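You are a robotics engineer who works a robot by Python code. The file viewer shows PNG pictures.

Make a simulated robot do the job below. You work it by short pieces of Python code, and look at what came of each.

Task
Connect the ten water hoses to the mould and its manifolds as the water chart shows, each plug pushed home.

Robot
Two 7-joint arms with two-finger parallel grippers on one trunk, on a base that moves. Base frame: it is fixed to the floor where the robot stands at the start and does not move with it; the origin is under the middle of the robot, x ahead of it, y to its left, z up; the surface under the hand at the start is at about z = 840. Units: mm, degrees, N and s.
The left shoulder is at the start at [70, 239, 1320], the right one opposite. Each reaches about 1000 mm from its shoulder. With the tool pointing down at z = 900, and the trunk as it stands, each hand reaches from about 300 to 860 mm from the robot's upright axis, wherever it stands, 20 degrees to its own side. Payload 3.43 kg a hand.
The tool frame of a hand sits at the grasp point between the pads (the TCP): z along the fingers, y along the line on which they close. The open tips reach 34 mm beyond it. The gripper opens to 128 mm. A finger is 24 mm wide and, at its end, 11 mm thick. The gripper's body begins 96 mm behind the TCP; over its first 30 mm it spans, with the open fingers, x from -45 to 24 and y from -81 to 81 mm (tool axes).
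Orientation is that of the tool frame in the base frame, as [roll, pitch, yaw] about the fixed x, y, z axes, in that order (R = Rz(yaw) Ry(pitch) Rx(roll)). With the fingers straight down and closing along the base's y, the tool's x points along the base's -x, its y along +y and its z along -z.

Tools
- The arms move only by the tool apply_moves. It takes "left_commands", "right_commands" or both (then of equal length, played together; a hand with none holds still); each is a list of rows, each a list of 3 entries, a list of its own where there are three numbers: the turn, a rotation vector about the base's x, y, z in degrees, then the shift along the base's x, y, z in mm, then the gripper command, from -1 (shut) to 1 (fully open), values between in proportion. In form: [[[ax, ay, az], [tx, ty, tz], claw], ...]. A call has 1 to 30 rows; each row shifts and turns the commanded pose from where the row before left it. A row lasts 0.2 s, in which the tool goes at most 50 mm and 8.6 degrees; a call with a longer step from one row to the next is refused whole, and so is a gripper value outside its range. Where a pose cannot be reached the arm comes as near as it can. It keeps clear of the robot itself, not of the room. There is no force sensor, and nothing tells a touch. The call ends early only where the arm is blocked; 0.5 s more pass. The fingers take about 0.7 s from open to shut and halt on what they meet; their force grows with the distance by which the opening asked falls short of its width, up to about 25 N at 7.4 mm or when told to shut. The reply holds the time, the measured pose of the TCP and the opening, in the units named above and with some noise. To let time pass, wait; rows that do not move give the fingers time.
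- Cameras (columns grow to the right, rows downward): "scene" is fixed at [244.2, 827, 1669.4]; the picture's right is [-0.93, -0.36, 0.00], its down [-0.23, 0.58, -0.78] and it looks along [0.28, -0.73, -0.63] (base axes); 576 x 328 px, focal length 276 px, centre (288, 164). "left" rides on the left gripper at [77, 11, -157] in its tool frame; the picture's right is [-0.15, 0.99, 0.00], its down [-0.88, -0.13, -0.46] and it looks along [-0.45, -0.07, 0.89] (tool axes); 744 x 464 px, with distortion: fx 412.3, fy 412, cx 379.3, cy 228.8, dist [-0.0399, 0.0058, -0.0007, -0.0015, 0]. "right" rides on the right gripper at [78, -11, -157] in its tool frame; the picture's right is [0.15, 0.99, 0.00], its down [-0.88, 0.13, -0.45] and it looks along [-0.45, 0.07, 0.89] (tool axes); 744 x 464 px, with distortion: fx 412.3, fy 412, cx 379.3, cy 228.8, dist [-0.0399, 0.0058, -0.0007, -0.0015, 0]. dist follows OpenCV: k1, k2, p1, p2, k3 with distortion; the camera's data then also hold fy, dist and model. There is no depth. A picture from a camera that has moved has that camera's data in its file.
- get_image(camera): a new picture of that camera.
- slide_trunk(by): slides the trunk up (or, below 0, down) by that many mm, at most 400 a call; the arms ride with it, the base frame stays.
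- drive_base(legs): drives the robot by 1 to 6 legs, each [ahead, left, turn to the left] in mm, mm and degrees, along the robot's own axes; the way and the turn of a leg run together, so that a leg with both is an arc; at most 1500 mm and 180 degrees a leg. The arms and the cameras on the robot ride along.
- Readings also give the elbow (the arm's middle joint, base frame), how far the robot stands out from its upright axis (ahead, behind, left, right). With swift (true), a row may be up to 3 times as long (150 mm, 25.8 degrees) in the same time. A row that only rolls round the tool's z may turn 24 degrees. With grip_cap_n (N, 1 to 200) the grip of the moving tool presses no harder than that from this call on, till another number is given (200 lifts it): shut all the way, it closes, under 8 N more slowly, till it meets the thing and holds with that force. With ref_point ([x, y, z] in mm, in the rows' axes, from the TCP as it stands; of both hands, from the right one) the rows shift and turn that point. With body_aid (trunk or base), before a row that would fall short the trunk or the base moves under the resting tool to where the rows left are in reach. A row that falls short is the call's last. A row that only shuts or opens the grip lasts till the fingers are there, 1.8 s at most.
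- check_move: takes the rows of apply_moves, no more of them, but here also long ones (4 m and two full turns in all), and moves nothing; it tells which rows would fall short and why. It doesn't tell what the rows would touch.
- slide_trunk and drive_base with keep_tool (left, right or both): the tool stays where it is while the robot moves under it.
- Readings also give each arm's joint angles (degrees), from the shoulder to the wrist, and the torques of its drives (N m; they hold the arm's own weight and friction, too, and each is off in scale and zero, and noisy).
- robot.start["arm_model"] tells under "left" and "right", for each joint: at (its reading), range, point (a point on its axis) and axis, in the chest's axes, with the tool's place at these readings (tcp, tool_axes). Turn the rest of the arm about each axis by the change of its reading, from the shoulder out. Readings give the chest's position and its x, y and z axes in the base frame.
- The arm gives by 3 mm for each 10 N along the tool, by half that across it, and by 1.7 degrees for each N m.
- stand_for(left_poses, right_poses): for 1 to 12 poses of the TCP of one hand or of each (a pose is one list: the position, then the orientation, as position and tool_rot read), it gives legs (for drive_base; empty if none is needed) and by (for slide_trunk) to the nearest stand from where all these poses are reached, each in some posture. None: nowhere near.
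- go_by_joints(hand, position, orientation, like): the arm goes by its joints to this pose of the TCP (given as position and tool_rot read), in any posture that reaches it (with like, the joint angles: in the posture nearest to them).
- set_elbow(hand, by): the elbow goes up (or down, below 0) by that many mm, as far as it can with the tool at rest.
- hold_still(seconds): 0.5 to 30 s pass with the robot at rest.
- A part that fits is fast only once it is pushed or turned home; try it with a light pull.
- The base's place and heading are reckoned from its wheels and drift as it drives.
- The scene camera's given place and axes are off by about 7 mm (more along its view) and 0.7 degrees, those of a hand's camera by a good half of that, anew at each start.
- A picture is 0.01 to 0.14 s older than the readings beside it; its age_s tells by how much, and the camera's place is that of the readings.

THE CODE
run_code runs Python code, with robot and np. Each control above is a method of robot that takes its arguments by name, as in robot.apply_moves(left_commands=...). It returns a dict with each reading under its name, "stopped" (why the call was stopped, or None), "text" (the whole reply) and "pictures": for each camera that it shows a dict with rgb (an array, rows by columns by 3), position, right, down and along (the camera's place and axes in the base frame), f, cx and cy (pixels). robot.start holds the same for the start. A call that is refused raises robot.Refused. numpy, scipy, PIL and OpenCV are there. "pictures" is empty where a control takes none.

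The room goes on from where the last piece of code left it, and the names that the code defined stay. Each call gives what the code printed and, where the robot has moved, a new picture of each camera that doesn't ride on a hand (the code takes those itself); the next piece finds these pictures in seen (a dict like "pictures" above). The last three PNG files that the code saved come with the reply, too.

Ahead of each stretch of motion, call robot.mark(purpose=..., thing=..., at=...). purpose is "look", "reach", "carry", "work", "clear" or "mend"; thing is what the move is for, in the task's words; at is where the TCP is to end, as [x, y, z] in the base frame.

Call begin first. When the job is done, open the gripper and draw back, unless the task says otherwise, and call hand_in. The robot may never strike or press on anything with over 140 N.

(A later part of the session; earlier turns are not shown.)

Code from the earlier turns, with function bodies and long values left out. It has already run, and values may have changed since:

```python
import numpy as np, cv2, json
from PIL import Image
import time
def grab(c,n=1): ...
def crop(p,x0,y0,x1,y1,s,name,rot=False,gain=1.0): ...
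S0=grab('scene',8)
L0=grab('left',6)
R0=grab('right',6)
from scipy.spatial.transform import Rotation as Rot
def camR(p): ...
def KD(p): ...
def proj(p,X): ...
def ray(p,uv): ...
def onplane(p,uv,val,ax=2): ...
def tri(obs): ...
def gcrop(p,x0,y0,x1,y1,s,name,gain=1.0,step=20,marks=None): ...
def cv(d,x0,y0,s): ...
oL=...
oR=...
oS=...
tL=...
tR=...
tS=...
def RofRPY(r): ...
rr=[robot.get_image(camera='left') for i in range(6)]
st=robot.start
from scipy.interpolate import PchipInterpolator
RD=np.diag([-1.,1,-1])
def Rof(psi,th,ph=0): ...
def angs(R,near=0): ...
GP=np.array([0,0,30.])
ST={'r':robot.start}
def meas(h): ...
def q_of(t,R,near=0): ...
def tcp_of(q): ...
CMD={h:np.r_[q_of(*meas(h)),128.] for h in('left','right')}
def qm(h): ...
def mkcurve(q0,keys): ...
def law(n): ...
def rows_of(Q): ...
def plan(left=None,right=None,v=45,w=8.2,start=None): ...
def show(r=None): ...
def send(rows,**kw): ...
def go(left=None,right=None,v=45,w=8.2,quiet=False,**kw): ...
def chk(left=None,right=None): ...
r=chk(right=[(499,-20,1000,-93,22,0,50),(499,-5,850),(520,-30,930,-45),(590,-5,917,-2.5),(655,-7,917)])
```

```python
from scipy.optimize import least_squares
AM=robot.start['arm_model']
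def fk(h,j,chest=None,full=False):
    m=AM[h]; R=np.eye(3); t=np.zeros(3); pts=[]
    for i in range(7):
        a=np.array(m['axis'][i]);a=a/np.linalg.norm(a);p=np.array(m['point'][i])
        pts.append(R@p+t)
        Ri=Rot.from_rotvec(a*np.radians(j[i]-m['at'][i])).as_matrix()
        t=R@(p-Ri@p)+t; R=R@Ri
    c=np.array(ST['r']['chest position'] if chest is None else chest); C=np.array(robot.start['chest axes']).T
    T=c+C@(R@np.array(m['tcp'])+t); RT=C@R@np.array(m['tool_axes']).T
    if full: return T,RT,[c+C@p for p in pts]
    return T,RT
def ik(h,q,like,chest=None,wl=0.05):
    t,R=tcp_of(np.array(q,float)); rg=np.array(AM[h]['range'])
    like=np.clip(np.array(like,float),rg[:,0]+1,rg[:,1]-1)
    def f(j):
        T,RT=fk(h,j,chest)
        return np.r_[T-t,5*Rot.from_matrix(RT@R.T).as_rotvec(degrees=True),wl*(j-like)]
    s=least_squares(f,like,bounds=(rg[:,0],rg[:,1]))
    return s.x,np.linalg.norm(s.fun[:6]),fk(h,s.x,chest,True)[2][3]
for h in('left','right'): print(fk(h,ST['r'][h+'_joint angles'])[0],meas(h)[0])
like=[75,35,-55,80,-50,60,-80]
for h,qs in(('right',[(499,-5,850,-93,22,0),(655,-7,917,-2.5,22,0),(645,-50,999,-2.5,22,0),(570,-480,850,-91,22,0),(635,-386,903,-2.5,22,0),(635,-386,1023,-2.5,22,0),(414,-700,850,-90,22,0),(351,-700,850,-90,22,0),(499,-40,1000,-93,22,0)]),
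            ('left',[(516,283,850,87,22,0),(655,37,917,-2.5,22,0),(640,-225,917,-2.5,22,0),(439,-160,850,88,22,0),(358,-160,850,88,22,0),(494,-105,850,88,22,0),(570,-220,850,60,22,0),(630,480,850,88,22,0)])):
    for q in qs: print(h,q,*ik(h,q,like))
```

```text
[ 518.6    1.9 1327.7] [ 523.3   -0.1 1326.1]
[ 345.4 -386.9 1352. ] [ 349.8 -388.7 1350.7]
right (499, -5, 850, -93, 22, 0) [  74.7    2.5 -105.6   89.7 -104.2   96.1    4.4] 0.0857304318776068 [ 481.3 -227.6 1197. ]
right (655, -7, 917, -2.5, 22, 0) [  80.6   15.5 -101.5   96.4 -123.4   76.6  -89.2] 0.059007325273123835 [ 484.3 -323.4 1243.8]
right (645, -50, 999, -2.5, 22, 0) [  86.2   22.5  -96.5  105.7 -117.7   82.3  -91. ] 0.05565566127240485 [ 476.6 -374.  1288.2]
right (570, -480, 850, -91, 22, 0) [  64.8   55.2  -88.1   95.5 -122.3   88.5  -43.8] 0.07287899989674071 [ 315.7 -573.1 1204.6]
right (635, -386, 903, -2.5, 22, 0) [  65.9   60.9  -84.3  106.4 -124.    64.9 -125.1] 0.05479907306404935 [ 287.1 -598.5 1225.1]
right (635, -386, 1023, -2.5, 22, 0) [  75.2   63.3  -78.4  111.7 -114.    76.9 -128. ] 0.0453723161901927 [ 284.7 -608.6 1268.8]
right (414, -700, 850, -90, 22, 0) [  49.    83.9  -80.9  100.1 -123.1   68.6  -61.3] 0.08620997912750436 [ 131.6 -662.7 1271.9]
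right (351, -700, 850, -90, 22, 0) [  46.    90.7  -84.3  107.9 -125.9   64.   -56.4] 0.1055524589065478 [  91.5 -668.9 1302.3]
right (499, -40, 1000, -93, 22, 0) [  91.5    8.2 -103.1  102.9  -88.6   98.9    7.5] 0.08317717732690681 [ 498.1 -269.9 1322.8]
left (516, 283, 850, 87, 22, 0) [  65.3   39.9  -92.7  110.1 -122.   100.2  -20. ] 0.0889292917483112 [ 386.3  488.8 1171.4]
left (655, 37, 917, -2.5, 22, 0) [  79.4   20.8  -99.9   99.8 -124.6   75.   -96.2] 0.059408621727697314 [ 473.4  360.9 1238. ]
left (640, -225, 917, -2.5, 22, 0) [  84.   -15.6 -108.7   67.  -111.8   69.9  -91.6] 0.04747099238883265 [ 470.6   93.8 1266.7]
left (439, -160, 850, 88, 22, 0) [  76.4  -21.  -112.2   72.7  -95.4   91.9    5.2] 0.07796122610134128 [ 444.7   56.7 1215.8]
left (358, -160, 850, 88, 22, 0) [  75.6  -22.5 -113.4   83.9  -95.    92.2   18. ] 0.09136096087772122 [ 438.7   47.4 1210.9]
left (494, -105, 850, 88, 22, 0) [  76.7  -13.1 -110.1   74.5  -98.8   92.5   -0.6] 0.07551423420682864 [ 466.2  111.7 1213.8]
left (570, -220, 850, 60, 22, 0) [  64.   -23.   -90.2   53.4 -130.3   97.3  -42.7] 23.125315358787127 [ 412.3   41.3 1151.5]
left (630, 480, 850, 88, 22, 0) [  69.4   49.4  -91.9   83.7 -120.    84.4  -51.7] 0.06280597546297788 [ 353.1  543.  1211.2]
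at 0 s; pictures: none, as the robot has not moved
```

```python
OBS=[]   # all hand pictures
def snap(h,tag='',n=3):
    p=grab(h,n); p['hand']=h; p['tag']=tag; p['meas']=meas(h); p['cmd']=CMD[h].copy(); p['open']=ST['r'][h+'_opening']
    p['base']=list(ST['r']['robot x, y, heading']); p['time']=ST['r']['time']
    OBS.append(p); return p
for h,p in(('left',L0),('right',R0)):
    p['hand']=h;p['tag']='start';p['meas']=meas(h);p['cmd']=CMD[h].copy();p['open']=127.9;p['base']=list(ST['r']['robot x, y, heading']);p['time']=0;OBS.append(p)
robot.mark(purpose='reach',thing='yellow hose for 7 to 8, left plug',at=[516,272,878])
r=go(left=[(510,130,1090,35,22,0,60)])
print(r['text'])
p=snap('left','way1')
Rt=p['meas'][1];t=p['meas'][0]
print(np.round(Rt.T@(p['position']-t),2).tolist(),np.round(Rt.T@camR(p),4).tolist())
def save(p,name='a.png',s=1.5,gain=None,marks=None):
    gain=gain or (1.5 if p.get('hand')=='right' else 1.1)
    c=gcrop(p,0,0,744,400,s,None,gain=gain,marks=marks)
    Image.fromarray(c).save(name)
save(p)
```

```text
t 2.8 stopped None
  left G [ 508.3  132.4 1088.6   34.8   21.7    0.2] err [-1.7  2.4 -1.4 -0.2 -0.3  0.2] open 60.2 j [102, 27, -101, 130, -100, 95, -43] elb [458, 402, 1402]
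  right G [ 349.5 -388.3 1320.6   -0.    -0.1    0.1] err [-0.3  0.3 -0.1 -0.  -0.1 -0. ] open 127.9 j [-3, 116, 36, 126, -50, 98, -132] elb [109, -618, 1522]
time: 2.8
left_position: [499.2, 126.0, 1116.5]
left_tool_rot: [179.8, 21.7, -145.3]
left_opening: 60.2
left_joint angles: [102.5, 27.2, -101.4, 130.2, -99.9, 94.6, -42.8]
left_joint torques: [17.99, 2.09, 10.73, -2.42, -0.22, 0.55, 0.02]
left_elbow: [457.9, 402.3, 1402.3]
right_position: [349.6, -388.4, 1350.6]
right_tool_rot: [179.9, -0.1, 180.0]
right_opening: 127.9
right_joint angles: [-3.2, 115.5, 36.1, 126.5, -50.2, 97.7, -131.5]
right_joint torques: [7.77, 17.76, 6.9, -5.27, 0.03, -0.04, 0.02]
right_elbow: [108.9, -617.6, 1522.3]
left joints allow a turn about the tool's z of: [130.0, -220.0]
trunk travel left (down, up): [-800.0, 140.0]
robot x, y, heading: [0.0, -3.3, -0.1]
stands out: [542.0, 299.0, 476.0, 705.0]
chest position: [4.6, -3.8, 1322.9]
chest axes: [[1.0, 0.0, -0.003], [0.0, 1.0, 0.0011], [0.003, -0.0011, 1.0]]
[77.09, 10.47, -158.07] [[-0.1458, -0.8797, -0.4526], [0.9893, -0.1303, -0.0654], [-0.0014, -0.4573, 0.8893]]
at 3 s; pictures: scene, a.png
```

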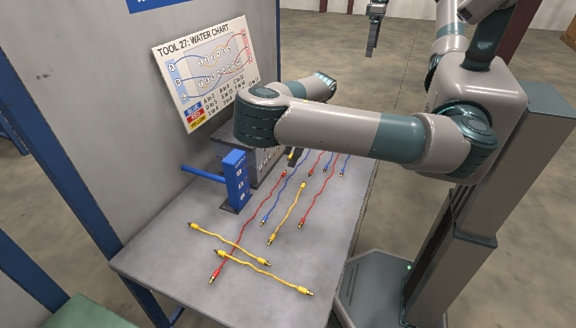

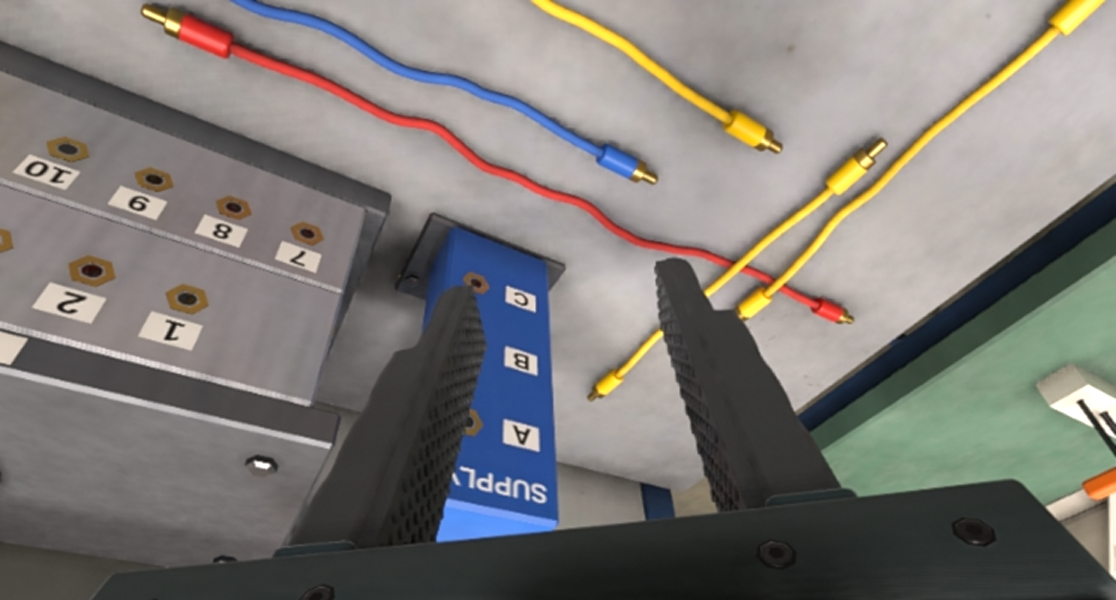

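```python
S1=grab('scene',12)
crop(S1,145,10,275,140,6,'b.png')
src=np.float32([[151.3,47.8],[244.4,14.3],[261.5,90.5],[188.3,133.5]])
W,H=1100,760
Hm=cv2.getPerspectiveTransform(src,np.float32([[30,30],[W-30,30],[W-30,H-30],[30,H-30]]))
Image.fromarray(cv2.warpPerspective(S1['rgb'],Hm,(W,H),flags=cv2.INTER_LANCZOS4)).save('a.png')
gcrop(p,20,80,220,240,5,'c.png',gain=1.3)
for i in range(3):
    r=robot.get_image(camera='left');print(r['pictures']['left']['position'],r['pictures']['left']['along'].tolist(),r['pictures']['left']['age_s']); time.sleep(.3)
print(p['position'])
```

```text
[ 386.6   60.1 1234.9] [0.6516, 0.3754, -0.6591] 0.025
[ 386.6   60.1 1234.9] [0.6516, 0.3754, -0.6591] 0.025
[ 386.6   60.1 1234.9] [0.6516, 0.3754, -0.6591] 0.025
[ 386.6   60.1 1234.9]
at 3 s; pictures: b.png, a.png, c.png
```

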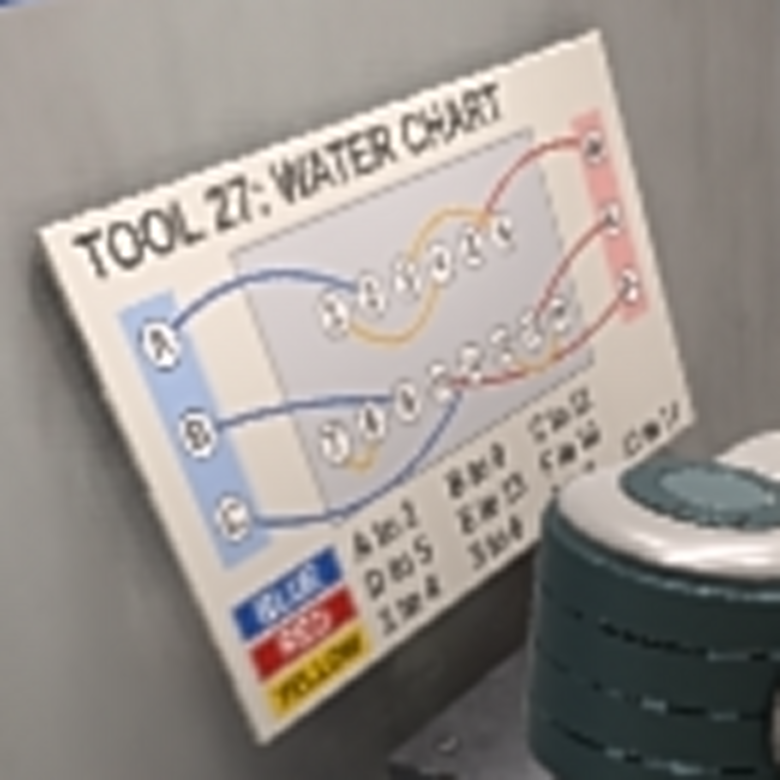

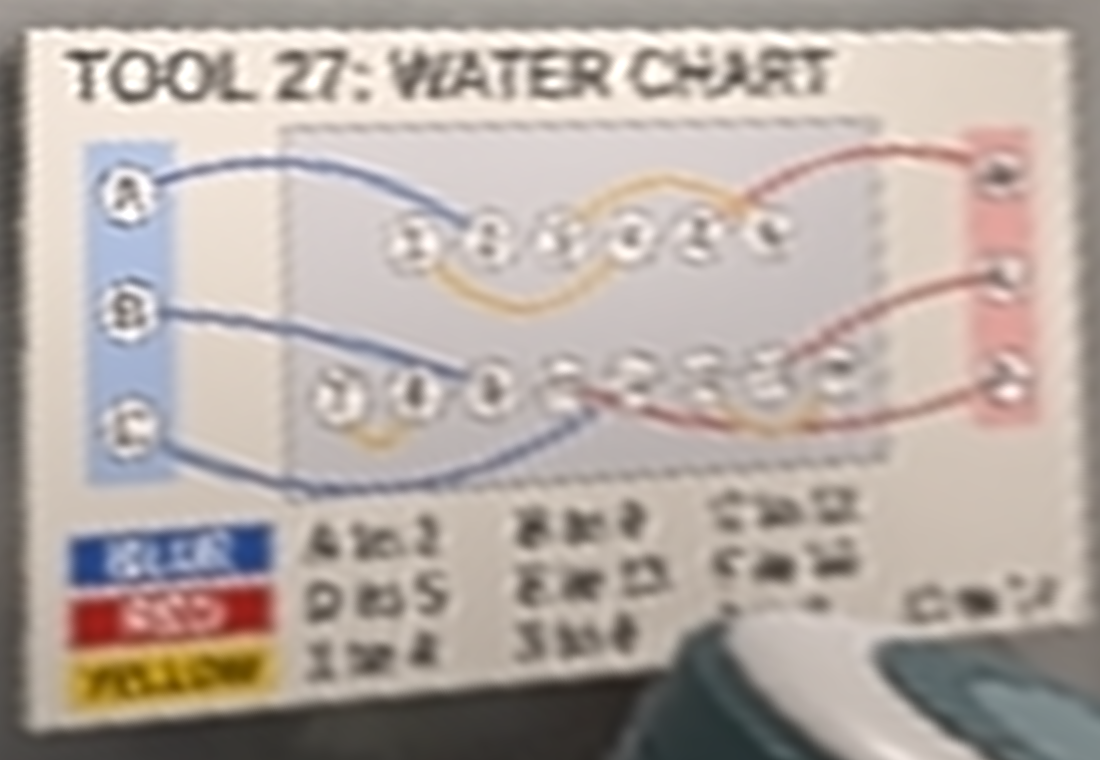

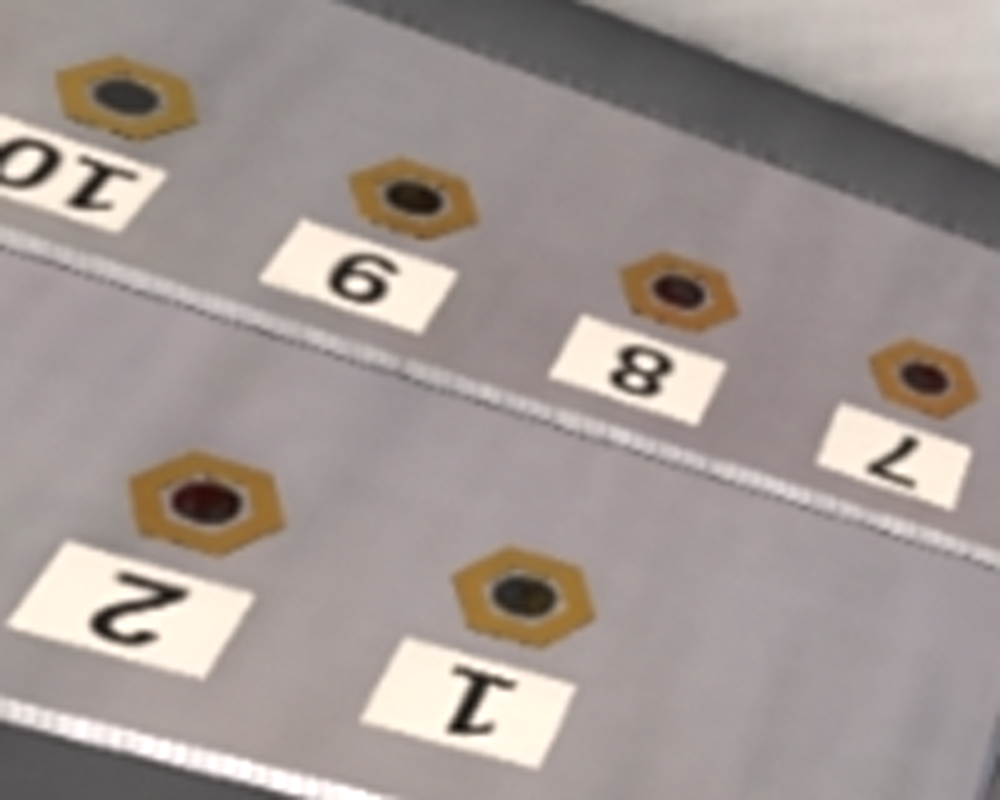

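```python
W1=p
print(tri([(W1,np.array([781,149])/1.5),(L0,np.array([1195,93])/2)]), tri([(W1,np.array([729,122])/1.5),(L0,np.array([1130,97])/2)]))
print(onplane(W1,np.array([[781,149],[729,122]])/1.5,849))
r=go(left=[(516,262,905,87,22,0,50)])
p=snap('left','hover y2L')
save(p)
Rt=p['meas'][1];t=p['meas'][0]
print(np.round(Rt.T@(p['position']-t),2).tolist(),np.round(Rt.T@camR(p),4).tolist())
```

```text
(array([518.4, 315.8, 857.5]), [array([-3.3,  0.3]), array([ 2.1, -1.8])]) (array([515.3, 266.6, 863.3]), [array([-2.5, -0. ]), array([ 1.6, -1.1])])
[[519.5 324.6 849. ]
 [519.1 276.9 849. ]]
t 5.0 stopped None
  left G [513.1 262.2 904.9  87.   21.8   0.2] err [-2.9  0.2 -0.1 -0.  -0.2  0.2] open 51.3 j [85, 37, -111, 115, -109, 92, -11] elb [430, 475, 1272]
  right G [ 349.6 -388.3 1320.8   -0.    -0.1    0.1] err [-0.2  0.3  0.1 -0.  -0.1 -0. ] open 127.9 j [-3, 116, 36, 126, -50, 98, -132] elb [107, -617, 1522]
[77.56, 10.5, -158.07] [[-0.1474, -0.8792, -0.4531], [0.9891, -0.1317, -0.0662], [-0.0014, -0.4579, 0.889]]
at 5 s; pictures: scene, a.png
```

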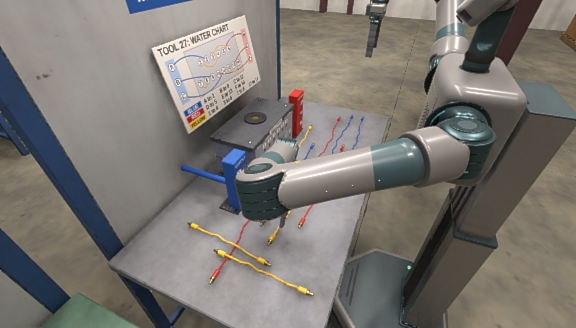

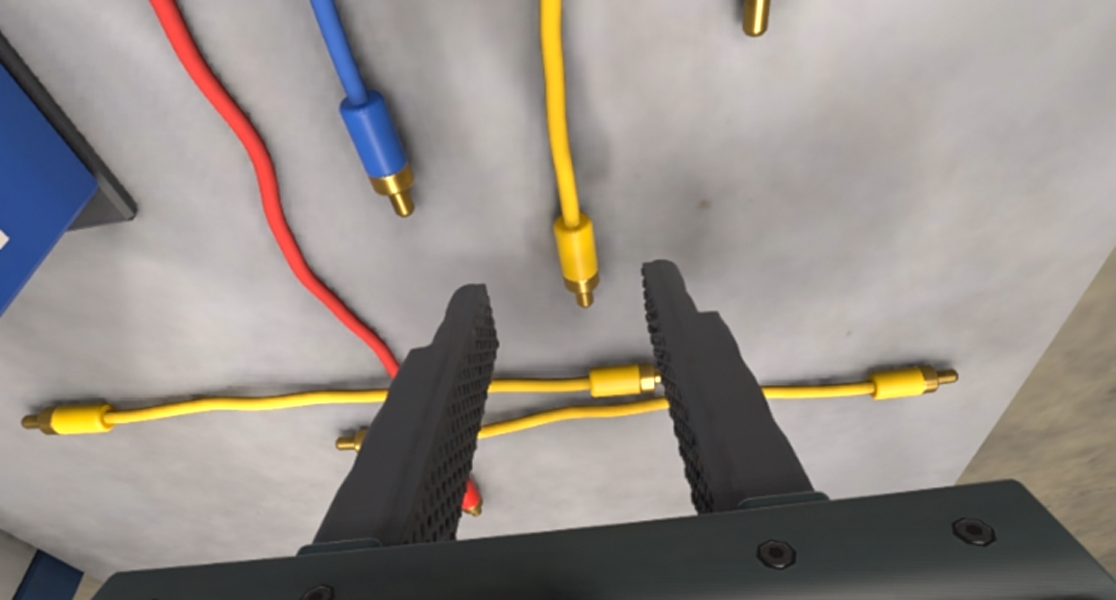

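```python
H1=p
for i in range(4):
    r=robot.hold_still(seconds=0.5); ST['r']=r
    pp=robot.get_image(camera='left')['pictures']['left']; t,Rt=meas('left')
    print(r['time'],r['left_position'],r['left_tool_rot'],r['chest position'],pp['position'],np.round(pp['along'],4).tolist(),np.round(Rt.T@(pp['position']-t),2).tolist(),r['right_position'])
H2=snap('left','hover y2L b',6)
gcrop(H2,210,50,430,220,6,'a.png',gain=1.1)
```

```text
5.5 [512.8, 250.9, 933.1] [179.6, 22.0, -93.2] [4.1, -1.0, 1320.1] [ 495.7  120.9 1051.1] [0.1041, 0.7463, -0.6574] [77.03, 10.92, -158.32] [349.8, -388.4, 1350.8]
6.0 [512.9, 250.8, 933.2] [179.7, 22.0, -93.2] [4.1, -1.0, 1320.1] [ 495.7  120.9 1051.1] [0.1044, 0.7463, -0.6573] [76.98, 10.75, -158.21] [349.8, -388.5, 1350.8]
6.5 [512.9, 250.8, 933.1] [179.7, 22.0, -93.2] [4.1, -1.0, 1320.1] [ 495.7  120.9 1051.1] [0.1044, 0.7463, -0.6573] [76.94, 10.75, -158.3] [349.8, -388.5, 1350.8]
7.0 [512.9, 250.8, 933.1] [179.6, 22.0, -93.2] [4.1, -1.0, 1320.1] [ 495.7  120.9 1051.1] [0.1043, 0.7463, -0.6573] [76.94, 11.03, -158.28] [349.8, -388.5, 1350.8]
at 7 s; pictures: scene, a.png
```

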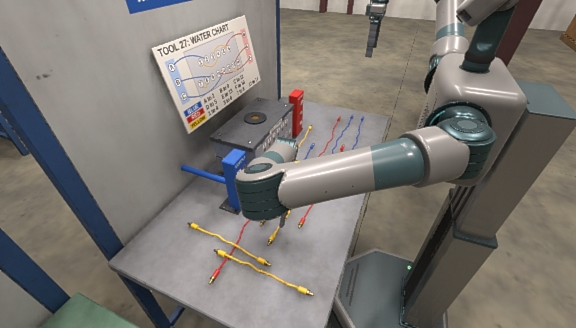

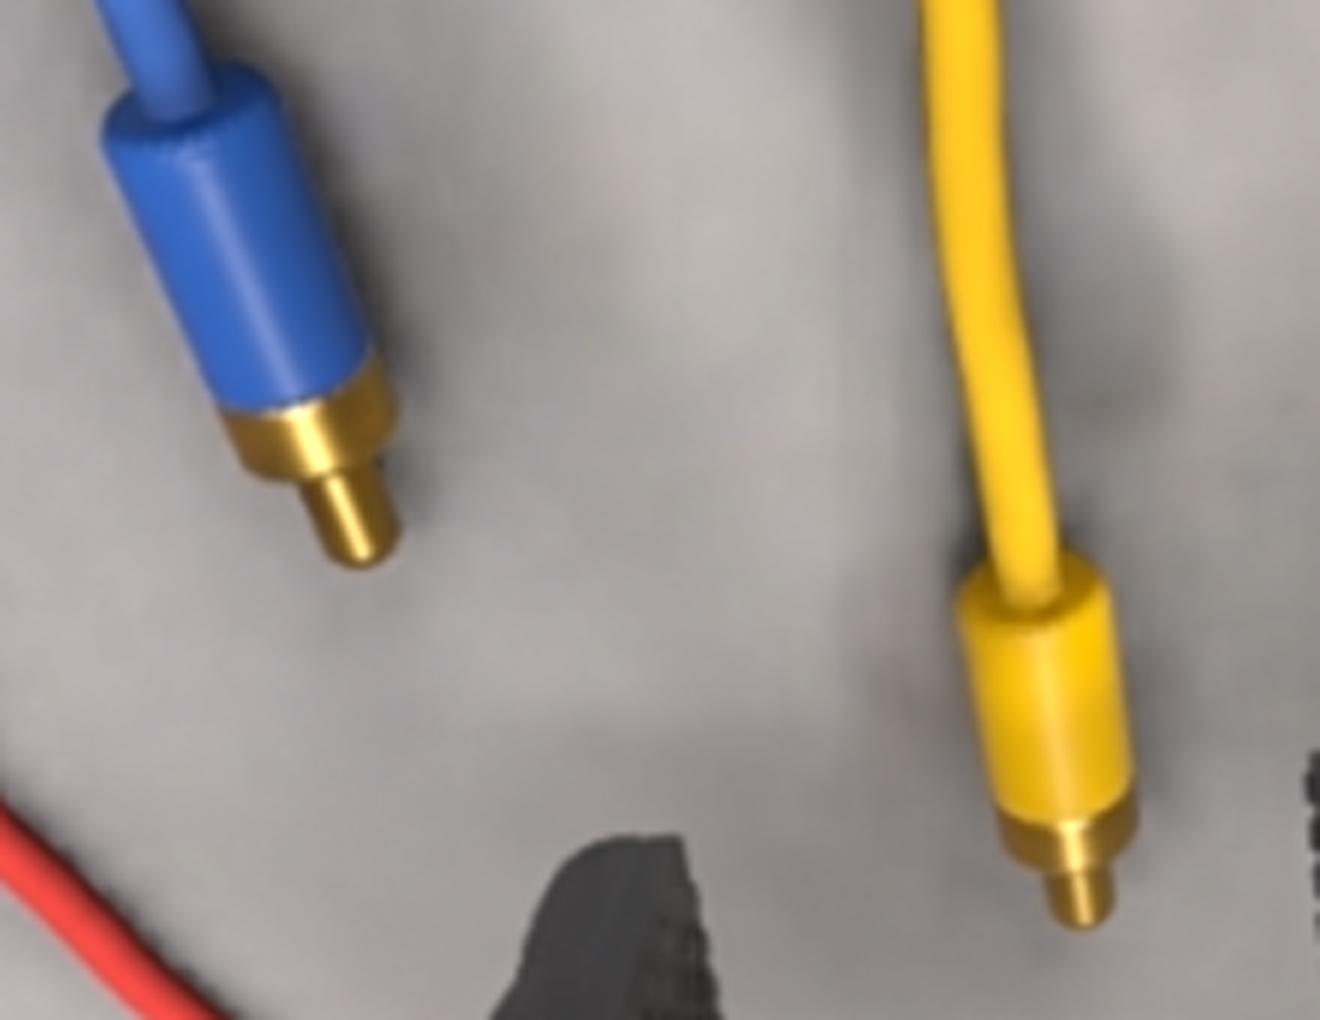

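```python
from scipy.ndimage import map_coordinates, gaussian_filter, gaussian_filter1d
DIM=dict(rt=4.0,lt=14.0,rc=8.6,lc=7.0,rb=9.0,lb=26.0)
def pj(cam,X):
    # cam=(C,Rc) ; hand camera intrinsics
    C,Rc=cam; Y=(np.asarray(X,float)-C)@Rc
    x=Y[...,0]/Y[...,2];y=Y[...,1]/Y[...,2];r2=x*x+y*y
    k=1-0.0399*r2+0.0058*r2*r2;p1=-0.0007;p2=-0.0015
    return np.stack([412.3*(x*k+2*p1*x*y+p2*(r2+2*x*x))+379.3,412.0*(y*k+p1*(r2+2*y*y)+2*p2*x*y)+228.8],-1)
def rawcam(p): return (np.array(p['position']),camR(p))
def rayc(cam,uv):
    d=ray(dict(f=412.3,fy=412.,cx=379.3,cy=228.8,dist=L0['dist'],right=cam[1][:,0],down=cam[1][:,1],along=cam[1][:,2]),uv); return d
def planec(cam,uv,val,ax=2):
    d=rayc(cam,uv); return cam[0]+d*((val-cam[0][ax])/d[:,ax])[:,None]
def maps(p):
    if 'maps' in p: return p['maps']
    I=p['rgb'].astype(np.float32); mx=I.max(2);mn=I.min(2);sat=(mx-mn)/(mx+15)
    hsv=cv2.cvtColor(p['rgb'],cv2.COLOR_RGB2HSV_FULL).astype(np.float32);hue=hsv[...,0]*360/256
    s=np.clip((sat-.18)/.2,0,1)
    def near(h0,w): return np.clip(1.5-np.abs((hue-h0+180)%360-180)/w,0,1)
    m=dict(s=s,y=s*near(46,16),r=s*near(0,14),b=s*near(220,25),I=I)
    p['maps']=m; return m
def samp(M,uv,order=1):
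    return map_coordinates(M,[uv[...,1],uv[...,0]],order=order,mode='nearest')
def axv(yaw,pit=0):
    y,pp=np.radians(yaw),np.radians(pit); return np.stack([np.cos(y)*np.cos(pp),np.sin(y)*np.cos(pp),np.sin(pp)+0*y],-1)
def coarse(p,cam,col,tip,yaw,rng=14,dyaw=15,step=1.5):
    m=maps(p); g=np.arange(-rng,rng+.1,step); ys=yaw+np.arange(-dyaw,dyaw+.1,5)
    DX,DY,YY=np.meshgrid(g,g,ys,indexing='ij'); T=np.stack([tip[0]+DX,tip[1]+DY,tip[2]+0*DX],-1).reshape(-1,3);Y=YY.ravel()
    a=axv(Y); v=T-cam[0]; n=np.cross(a,v); n/=np.linalg.norm(n,axis=1,keepdims=True)
    def S(M,pts): return np.mean([samp(M,pj(cam,T-s*a+t*n)) for s,t in pts],0)
    body=[(s,t) for s in(27,31,36,42) for t in(-6.5,6.5)]
    br=[(3,-2),(3,2),(7,-2.2),(7,2.2),(18,-6.5),(18,6.5)]
    out=[(s,t) for s in(20,30,40) for t in(-12,12)]+[(3,-7),(3,7),(-4,0),(-3,2),(-3,-2),(58,-7.5),(58,7.5)]
    sc=S(m[col],body)+S(m['y'],br)-1.2*S(m['s'],out)
    i=np.argmax(sc); return T[i],Y[i],sc[i]
def contour(cam,tip,a,D=None):
    """model outline samples: list of (kind, s, angle) -> 3D points"""
    D=D or DIM; rt,lt,rc,lc,rb,lb=[D[k] for k in('rt','lt','rc','lc','rb','lb')]
    v=cam[0]-(tip-20*a); e1=v-a*(v@a); d=np.linalg.norm(e1); e1/=d; e2=np.cross(a,e1)
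    P=[];T=[];kind=[]
    def ring(s,r,ph): return tip-s*a+r*(np.cos(ph)*e1+np.sin(ph)*e2)
    for r,ss,k in((rb,lt+lc+lb*np.linspace(.1,.9,7),0),(rc,lt+lc*np.array([.3,.7]),1),(rt,rt+(lt-rt)*np.array([.05,.3,.55,.8]),2)):
        ph=np.arccos(r/d)
        for s in ss:
            for sg in(-1,1): P.append(ring(s,r,sg*ph));T.append(a);kind.append(k)
    c=tip-rt*a; w=cam[0]-c; w/=np.linalg.norm(w); f=a-w*(a@w); f/=np.linalg.norm(f); g=np.cross(w,f)
    for ph in np.radians(np.linspace(-70,70,7)):
        P.append(c+rt*(np.cos(ph)*f+np.sin(ph)*g));T.append(-np.sin(ph)*f+np.cos(ph)*g);kind.append(3)
    behind=(v@a)<0
    for ph in np.radians([-68,-56,-44,44,56,68]):
        p1=ph if behind else np.pi-ph
        P.append(ring(lt,rc,p1));T.append(-np.sin(p1)*e1+np.cos(p1)*e2);kind.append(4)
        p2=np.pi-ph if behind else ph
        P.append(ring(lt+lc+lb,rb,p2));T.append(-np.sin(p2)*e1+np.cos(p2)*e2);kind.append(5)
    for ph in np.radians([-65,-55,-45,-35,-25,25,35,45,55,65]):
        P.append(ring(lt+lc,rb if behind else rc,ph));T.append(-np.sin(ph)*e1+np.cos(ph)*e2);kind.append(6)
    return np.array(P),np.array(T),np.array(kind)
def edges(p,uv,nn,rng):
    I=maps(p)['I']; s=np.arange(-rng-2,rng+2.01,.25)
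    q=uv[:,None,:]+s[None,:,None]*nn[:,None,:]
    pr=np.stack([samp(I[...,c],q) for c in range(3)],-1)
    lum=pr.mean(-1,keepdims=True); F=np.concatenate([(pr-lum)*1.0,lum*0.9],-1)
    G=np.linalg.norm(gaussian_filter1d(F,2.2,axis=1,order=1),axis=-1)*4
    Wt=G*np.exp(-.5*(s/(rng*.9))**2)*(np.abs(s)<=rng)
    off=[];st=[]
    for g,wt in zip(G,Wt):
        i=np.argmax(wt)
        while 1<i<len(s)-2 and max(g[i-1],g[i+1])>g[i]: i+=1 if g[i+1]>g[i-1] else -1
        i=min(max(i,1),len(s)-2); dn=g[i-1]-2*g[i]+g[i+1]
        off.append(s[i]+(.25*.5*(g[i-1]-g[i+1])/dn if dn<-1e-6 else 0));st.append(g[i])
    return np.array(off),np.array(st)
def measure(p,cam,tip,a,rng,kinds=None):
    P,T,k=contour(cam,tip,a); uv=pj(cam,P); t=pj(cam,P+.2*T)-uv; t/=np.linalg.norm(t,axis=1,keepdims=True); nn=np.c_[-t[:,1],t[:,0]]
    off,stg=edges(p,uv,nn,rng)
    ok=(stg>6)&(uv[:,0]>3)&(uv[:,0]<740)&(uv[:,1]>3)&(uv[:,1]<460)&(np.abs(off)<=rng+.5)
    if kinds is not None: ok&=np.isin(k,kinds)
    return dict(uv=uv+off[:,None]*nn,n=nn,ok=ok,k=k)
def cres(m,cam,tip,a,D=None):
    return (((pj(cam,contour(cam,tip,a,D)[0])-m['uv'])*m['n']).sum(1))[m['ok']]
def fitflat(p,cam,tip,yaw):
    x=np.array([tip[0],tip[1],yaw]);z=tip[2]
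    for rng in(3.5,2.5,1.5,1.5):
        m=measure(p,cam,np.r_[x[:2],z],axv(x[2]),rng)
        s=least_squares(lambda x:cres(m,cam,np.r_[x[:2],z],axv(x[2])),x,loss='cauchy',f_scale=.5);x=s.x
    return np.r_[x[:2],z],x[2],m,np.median(np.abs(s.fun))
def tile(p,uv,extra=None,half=32,s=5,gain=None):
    c=np.round(np.mean(uv,0)).astype(int); x0=int(np.clip(c[0]-half,0,744-2*half));y0=int(np.clip(c[1]-half,0,464-2*half))
    im=gcrop(p,x0,y0,x0+2*half,y0+2*half,s,None,gain=gain or (1.5 if p['hand']=='right' else 1.1))
    for U,colr in((uv,(0,255,0)),(extra,(255,0,255))):
        if U is None: continue
        for q in U: cv2.circle(im,(int(round(((q[0]-x0+.5)*s-.5)*16)),int(round(((q[1]-y0+.5)*s-.5)*16))),20,colr,-1,cv2.LINE_AA,4)
    return im
def mosaic(T,name='a.png',nc=5):
    T=list(T); nc=min(nc,len(T))
    while len(T)%nc: T.append(np.zeros_like(T[0]))
    Image.fromarray(np.vstack([np.hstack(T[i:i+nc]) for i in range(0,len(T),nc)])).save(name)
PL={'y1a':(616,-510,-92),'y1b':(624,-146,88),'b1a':(550,-338,-93),'b1b':(577,254,88),'r1a':(607,-83,-92),'r1b':(630,509,88),'y2a':(498,-40,-92),'y2b':(519,320,88),
'r2a':(482,-672,-92),'r2b':(494,-75,88),'b2a':(414,-727,-92),'b2b':(439,-129,88),'b3a':(351,-727,-92),'b3b':(358,-127,88),'r3a':(400,-381,-92),'r3b':(438,215,88),
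'y3a':(479,384,176),'y3b':(838,345,-6),'y4a':(320,430,176),'y4b':(685,402,-4)}
VIS={0:'y1a y1b b1a b1b r1a r1b y2a y2b r2b b2b r3a y3a y4b',1:'y1a y1b b1a b1b y2a r2a b2a b2b b3a b3b r3a r3b',2:'r1a b1b y2b y3a y3b r1b',4:'b1b y2b y3b y4a'}
PM=[];T=[]
for i,names in VIS.items():
    p=OBS[i];cam=rawcam(p)
    for k in names.split():
        tip,yaw,sc=coarse(p,cam,k[0],np.r_[PL[k][:2],849],PL[k][2],rng=21)
        tip,yaw,m,e=fitflat(p,cam,tip,yaw); PM.append((i,k,m)); print(i,k,tip[:2],round(yaw,1),round(sc,2),round(e,2),m['ok'].sum())
        if i>=2: T.append(tile(p,pj(cam,contour(cam,tip,axv(yaw))[0]),m['uv'][m['ok']],half=48,s=3))
mosaic(T)
```

```text
0 y1a [ 615.7 -504.7] -88.9 1.95 0.48 50
0 y1b [ 624.2 -147.7] 94.1 1.86 0.45 51
0 b1a [ 549.5 -335.8] -96.8 1.54 0.46 50
0 b1b [579.6 248.1] 90.6 1.64 0.61 53
0 r1a [610.  -82.6] -90.5 1.84 0.5 53
0 r1b [630.8 504. ] 86.4 1.66 0.48 51
0 y2a [502.8 -42.3] -93.3 1.89 0.26 47
0 y2b [520.5 315. ] 89.4 1.94 0.37 48
0 r2b [498.1 -77. ] 87.7 1.85 0.34 51
0 b2b [ 443.8 -130.7] 86.8 1.69 0.4 54
0 r3a [ 403.9 -377. ] -91.5 1.63 0.4 46
0 y3a [481.2 379.9] 173.7 1.67 0.38 47
0 y4b [684.3 396.5] -10.9 1.79 0.27 51
1 y1a [ 611.  -509.3] -97.4 1.85 0.36 54
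1 y1b [ 623. -147.] 84.7 1.96 0.43 48
1 b1a [ 547.4 -338. ] -89.8 1.71 0.41 55
1 b1b [573.4 258.1] 87.1 1.55 0.46 55
1 y2a [495.5 -39.1] -89.4 1.81 0.45 55
1 r2a [ 480.1 -669.7] -94.7 1.71 0.49 55
1 b2a [ 412.  -724.2] -94.7 1.78 0.48 54
1 b2b [ 435.3 -130.5] 90.7 1.63 0.51 55
1 b3a [ 351.2 -723.8] -88.4 1.82 0.66 55
1 b3b [ 356.7 -129.7] 90.6 1.59 0.51 55
1 r3a [ 395.1 -380.3] -97.3 1.88 0.54 55
1 r3b [437.4 215.1] 85.3 1.58 0.52 55
2 r1a [603.8 -77.5] -93.3 1.95 0.42 41
2 b1b [578.3 254.5] 93.1 1.92 0.67 44
2 y2b [520.  322.1] 83.3 1.95 0.4 47
2 y3a [480.3 387.6] 173.4 1.98 0.3 44
2 y3b [838.6 338.5] -15.9 1.91 0.44 46
2 r1b [631.7 513.1] 85.9 1.65 0.29 51
4 b1b [574.9 257.2] 85.1 1.87 0.48 39
4 y2b [514.8 322.6] 89.0 1.98 0.58 32
4 y3b [830.5 338.3] -15.6 2.0 0.34 35
4 y4a [317.8 432.5] 185.6 2.0 0.35 37
at 7 s; pictures: a.png
```

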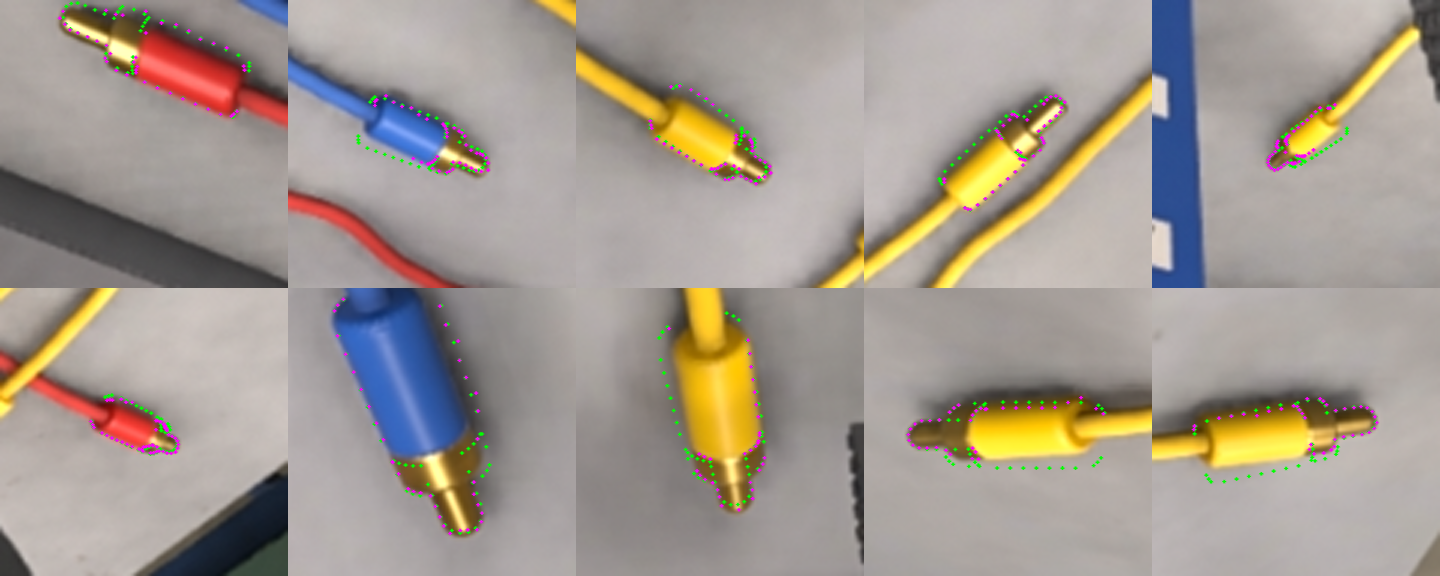

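```python
DIM.update(rt=3.4,lt=14,rc=7.3,lc=7,rb=7.5,lb=27)
def coarse(p,cam,col,tip,yaw,rng=14,dyaw=15,step=1.5):
    m=maps(p); g=np.arange(-rng,rng+.1,step); ys=yaw+np.arange(-dyaw,dyaw+.1,5)
    DX,DY,YY=np.meshgrid(g,g,ys,indexing='ij'); T=np.stack([tip[0]+DX,tip[1]+DY,tip[2]+0*DX],-1).reshape(-1,3);Y=YY.ravel()
    a=axv(Y); v=T-cam[0]; n=np.cross(a,v); n/=np.linalg.norm(n,axis=1,keepdims=True)
    def S(M,pts): return np.mean([samp(M,pj(cam,T-s*a+t*n)) for s,t in pts],0)
    body=[(s,t) for s in(27,33,39,45) for t in(-6,6)]
    br=[(1.5,0),(3,-2),(3,2),(7,-2.2),(7,2.2),(17,-6),(17,6)]
    out=[(s,t) for s in(20,32,44) for t in(-9.5,9.5)]+[(3,-5.5),(3,5.5),(-2.5,0),(-2,2),(-2,-2),(55,-6.5),(55,6.5)]
    sc=S(m[col],body)+S(m['y'],br)-1.2*S(m['s'],out)
    i=np.argmax(sc); return T[i],Y[i],sc[i]
KEYS=['rt','lt','rc','lc','rb','lb']
for it in range(2):
    PM=[];T=[];X=[]
    for i,names in VIS.items():
        p=OBS[i];cam=rawcam(p)
        for k in names.split():
            tip,yaw,sc=coarse(p,cam,k[0],np.r_[PL[k][:2],847.5],PL[k][2],rng=15)
            tip,yaw,m,e=fitflat(p,cam,tip,yaw); PM.append((i,k,m)); X.append(np.r_[tip[:2],yaw])
            if it: print(i,k,tip[:2],round(yaw,1),round(sc,2),round(e,2),m['ok'].sum(),end=' | ')
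            if i>=2: T.append(tile(p,pj(cam,contour(cam,tip,axv(yaw))[0]),m['uv'][m['ok']],half=48,s=3))
    sel=[j for j,q in enumerate(PM) if q[0]>=2]
    def f(x):
        D=dict(zip(KEYS,x[:6]))
        return np.concatenate([cres(PM[j][2],rawcam(OBS[PM[j][0]]),np.r_[x[6+3*n:8+3*n],847.5],axv(x[8+3*n]),D) for n,j in enumerate(sel)])
    s=least_squares(f,np.r_[[DIM[k] for k in KEYS],np.ravel([X[j] for j in sel])],loss='cauchy',f_scale=.4)
    DIM.update(zip(KEYS,s.x[:6].round(2).tolist())); print(DIM,np.median(np.abs(s.fun)))
mosaic(T)
```

```text
{'rt': 3.85, 'lt': 14.87, 'rc': 7.7, 'lc': 7.45, 'rb': 7.42, 'lb': 25.66} 0.2086193051806886
0 y1a [ 615.6 -508.6] -92.1 1.71 0.17 55 | 0 y1b [ 625.7 -147. ] 90.4 1.55 0.2 54 | 0 b1a [ 550.1 -338.8] -94.3 1.66 0.2 55 | 0 b1b [582.2 250.3] 85.4 1.79 0.24 55 | 0 r1a [607.3 -84.2] -93.7 1.82 0.16 55 | 0 r1b [631.4 506.7] 88.6 1.68 0.19 55 | 0 y2a [501.  -43.3] -94.0 1.7 0.12 55 | 0 y2b [521.  317.8] 86.9 1.81 0.19 54 | 0 r2b [498.1 -76.2] 89.9 1.77 0.17 54 | 0 b2b [ 443.8 -130.1] 88.3 1.73 0.18 55 | 0 r3a [ 403.5 -379.9] -94.2 1.67 0.14 55 | 0 y3a [480.3 381.3] 175.5 1.46 0.14 55 | 0 y4b [685.7 398. ] -7.2 1.62 0.11 55 | 1 y1a [ 612.4 -510.4] -94.5 1.59 0.19 55 | 1 y1b [ 623.5 -143.8] 88.2 1.63 0.26 55 | 1 b1a [ 547.7 -338.8] -90.9 1.74 0.21 55 | 1 b1b [573.9 259.1] 87.8 1.53 0.23 55 | 1 y2a [493.8 -39.2] -94.7 1.7 0.22 55 | 1 r2a [ 480.9 -672.1] -92.9 1.78 0.25 55 | 1 b2a [ 412.2 -726.7] -94.1 1.78 0.25 55 | 1 b2b [ 438.1 -128.5] 85.9 1.57 0.3 55 | 1 b3a [ 349.7 -726.4] -92.1 1.74 0.26 55 | 1 b3b [ 357.5 -128. ] 88.9 1.63 0.32 55 | 1 r3a [ 395.9 -381.1] -95.6 1.73 0.31 54 | 1 r3b [437.5 215.9] 86.3 1.53 0.23 55 | 2 r1a [604.5 -78.8] -97.0 1.96 0.36 45 | 2 b1b [580.9 257. ] 87.9 1.88 0.21 54 | 2 y2b [520.4 325.1] 87.2 1.87 0.13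 54 | 2 y3a [480.2 389.8] 175.3 1.87 0.24 54 | 2 y3b [841.3 340.1] -10.0 1.67 0.15 54 | 2 r1b [632.9 516.1] 88.3 1.58 0.22 54 | 4 b1b [575.6 258.7] 87.2 1.95 0.18 52 | 4 y2b [515.2 326.6] 86.8 1.96 0.17 51 | 4 y3b [833.2 340.4] -9.6 1.97 0.18 50 | 4 y4a [316.3 435.6] 178.5 1.99 0.22 52 | {'rt': 3.9, 'lt': 15.06, 'rc': 7.69, 'lc': 7.51, 'rb': 7.46, 'lb': 25.52} 0.19276812898466217
at 7 s; pictures: a.png
```

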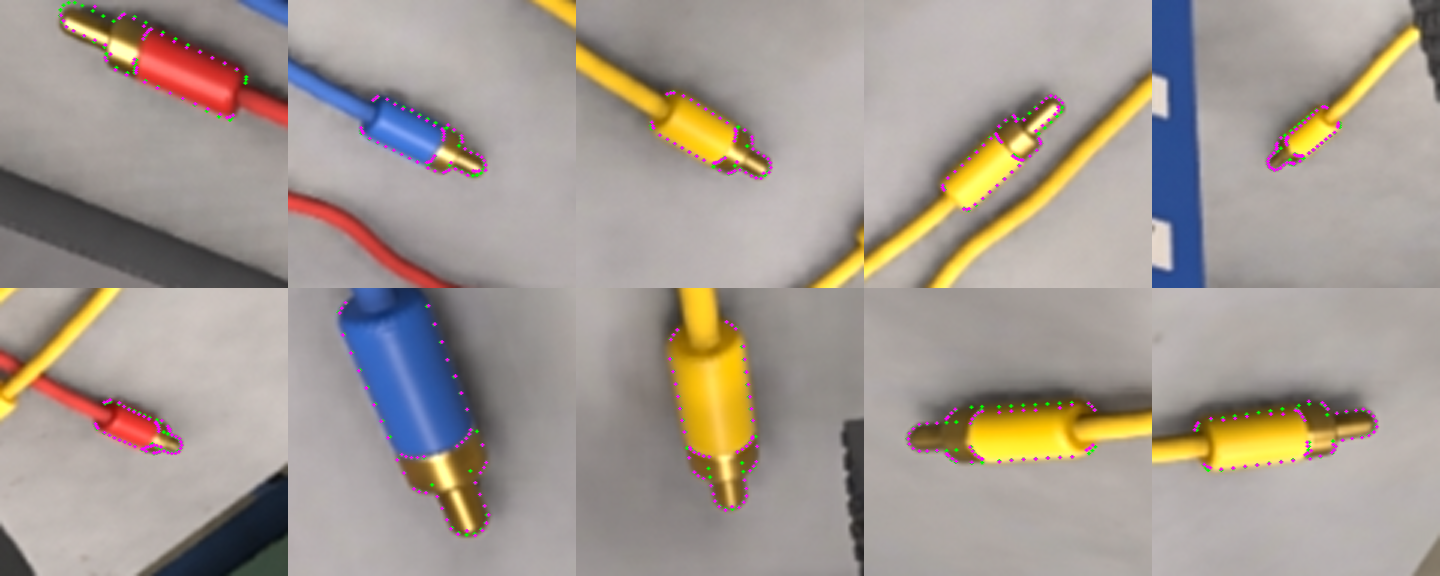

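```python
PN=[str(i) for i in range(1,15)]+list('ABCDEF')
# face params: x0,y0 (centre of mould face), yaw, pitch, z1, z2, uA, dxA, uD, dxD, zA, dzA
FP=np.array([665.5,-115.5,-2.5,43.8,998.5,917,266,0,-271,0,1023.3,60.2])
def ports(F=None):
    F=FP if F is None else F
    a=axv(F[2]);u=np.array([-a[1],a[0],0]);o=np.array([F[0],F[1],0]);P={}
    for i in range(6): P[str(i+1)]=o+u*(2.5-i)*F[3]+[0,0,F[4]]
    for i in range(8): P[str(i+7)]=o+u*(3.5-i)*F[3]+[0,0,F[5]]
    for i in range(3):
        P['ABC'[i]]=o+u*F[6]+a*F[7]+[0,0,F[10]-i*F[11]]
        P['DEF'[i]]=o+u*F[8]+a*F[9]+[0,0,F[10]-i*F[11]]
    return P
HEX=dict(a=9.6,r=4.6)
def hexpts(c,yaw,H=None):
    H=H or HEX; a=axv(yaw);u=np.array([-a[1],a[0],0]);w=np.array([0,0,1.]);P=[];T=[]
    for k in range(6):
        ph=np.radians(30+60*k);n=np.cos(ph)*u+np.sin(ph)*w;t=-np.sin(ph)*u+np.cos(ph)*w
        for s in(-3,-1,1,3): P.append(c+H['a']*n+s*t);T.append(t)
    for k in range(12):
        ph=np.radians(30*k);P.append(c+H['r']*(np.cos(ph)*u+np.sin(ph)*w));T.append(-np.sin(ph)*u+np.cos(ph)*w)
    return np.array(P),np.array(T),u,w
def fitport(p,cam,c,yaw,rng=6,usehole=True):
    m=maps(p);_,_,u,w=hexpts(c,yaw)
    if 'br' not in m:
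        I=m['I'];m['br']=np.clip(((I[...,1]-I[...,2])/(I[...,1]+10)-.1)/.25,0,1)
    g=np.arange(-rng,rng+.1,.5);U,W=np.meshgrid(g,g);C=c+U.reshape(-1,1)*u+W.reshape(-1,1)*w
    ph=np.radians(np.arange(12)*30);ring=np.cos(ph)[:,None]*u+np.sin(ph)[:,None]*w
    S=lambda r:samp(m['br'],pj(cam,C[:,None]+r*ring)).mean(1)
    sc=S(8)-S(12.5);i=np.argmax(sc);c=C[i]
    px=np.linalg.norm(np.diff(pj(cam,[c,c+w]),axis=0))
    use=np.arange(36)<(36 if (usehole and px>.7) else 24)
    for r in(2,1.5,1.2):
        P,T,_,_=hexpts(c,yaw);uv=pj(cam,P);t=pj(cam,P+.2*T)-uv;t/=np.linalg.norm(t,axis=1,keepdims=True);nn=np.c_[-t[:,1],t[:,0]]
        off,stg=edges(p,uv,nn,r);ok=(stg>4)&use;M=uv+off[:,None]*nn
        if ok.sum()<10: return None
        s=least_squares(lambda x:((pj(cam,P+x[0]*u+x[1]*w)-M)*nn).sum(1)[ok],[0,0],loss='cauchy',f_scale=.4);c=c+s.x[0]*u+s.x[1]*w
    return dict(c=c,uv=pj(cam,c),sc=sc[i],e=np.median(np.abs(s.fun)),M=M,ok=ok,nn=nn)
PP=ports();T=[];QM=[]
VP={0:'1 2 3 4 7 8 9 10 11 12 D E F C',1:'3 4 5 6 10 11 12 13 14 D E F',2:'1 2 7 8 9 10'}
for i,names in VP.items():
    p=OBS[i];cam=rawcam(p)
    for k in names.split():
        f=fitport(p,cam,PP[k],FP[2],rng=18 if i==0 else 9)
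        print(i,k,f['c']-PP[k],round(f['sc'],2),round(f['e'],2),end=' | ');QM.append((i,k,f['uv']))
        if i==2 or k in('4','D','12'): T.append(tile(p,pj(cam,hexpts(f['c'],FP[2])[0]),f['M'][f['ok']],half=20,s=6))
mosaic(T,nc=6)
```

```text
0 1 [-0.1 -2.2  2. ] 0.35 0.16 | 0 2 [-0.1 -1.7  1.8] 0.41 0.22 | 0 3 [-0.  -1.   1.4] 0.43 0.2 | 0 4 [-0.  -0.3  0.4] 0.57 0.28 | 0 7 [-0.1 -3.1  6.2] 0.25 0.32 | 0 8 [-0.1 -2.2  5.7] 0.29 0.69 | 0 9 [-0.1 -1.5  5.4] 0.24 0.24 | 0 10 [-0.1 -1.2  4.1] 0.33 0.13 | 0 11 [-0.  -0.1  4.8] 0.4 0.24 | 0 12 [0.  0.1 3.9] 0.56 0.28 | 0 D [0.1 2.6 3.1] 0.38 0.21 | 0 E [0.1 2.7 4.3] 0.37 0.23 | 0 F [0.1 2.9 4.9] 0.3 0.19 | 0 C [-0.1 -2.  10.4] 0.02 0.13 | 1 3 [ 0.2  3.6 -4. ] 0.4 0.25 | 1 4 [ 0.1  2.5 -3.7] 0.42 0.23 | 1 5 [ 0.1  1.9 -3.8] 0.49 0.15 | 1 6 [ 0.  1. -4.] 0.54 0.14 | 1 10 [ 0.1  2.8 -2.8] 0.33 0.25 | 1 11 [ 0.1  2.1 -2.8] 0.38 0.32 | 1 12 [ 0.   0.6 -1.6] 0.59 0.27 | 1 13 [ 0.   0.  -1.7] 0.76 0.35 | 1 14 [-0.  -0.4 -2.7] 0.59 0.14 | 1 D [0.  0.3 2.1] 0.66 0.15 | 1 E [0.  0.3 1.7] 0.52 0.18 | 1 F [0.  0.1 1.3] 0.47 0.17 | 2 1 [ 0.1  2.9 -2.9] 0.99 0.47 | 2 2 [ 0.1  2.2 -2.9] 0.99 0.53 | 2 7 [ 0.1  2.4 -0.1] 0.89 0.39 | 2 8 [ 0.1  3.2 -0.6] 0.9 0.33 | 2 9 [ 0.1  2.6 -0.8] 0.95 0.34 | 2 10 [ 0.1  3.3 -1.5] 0.97 0.29 |
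at 7 s; pictures: a.png
```

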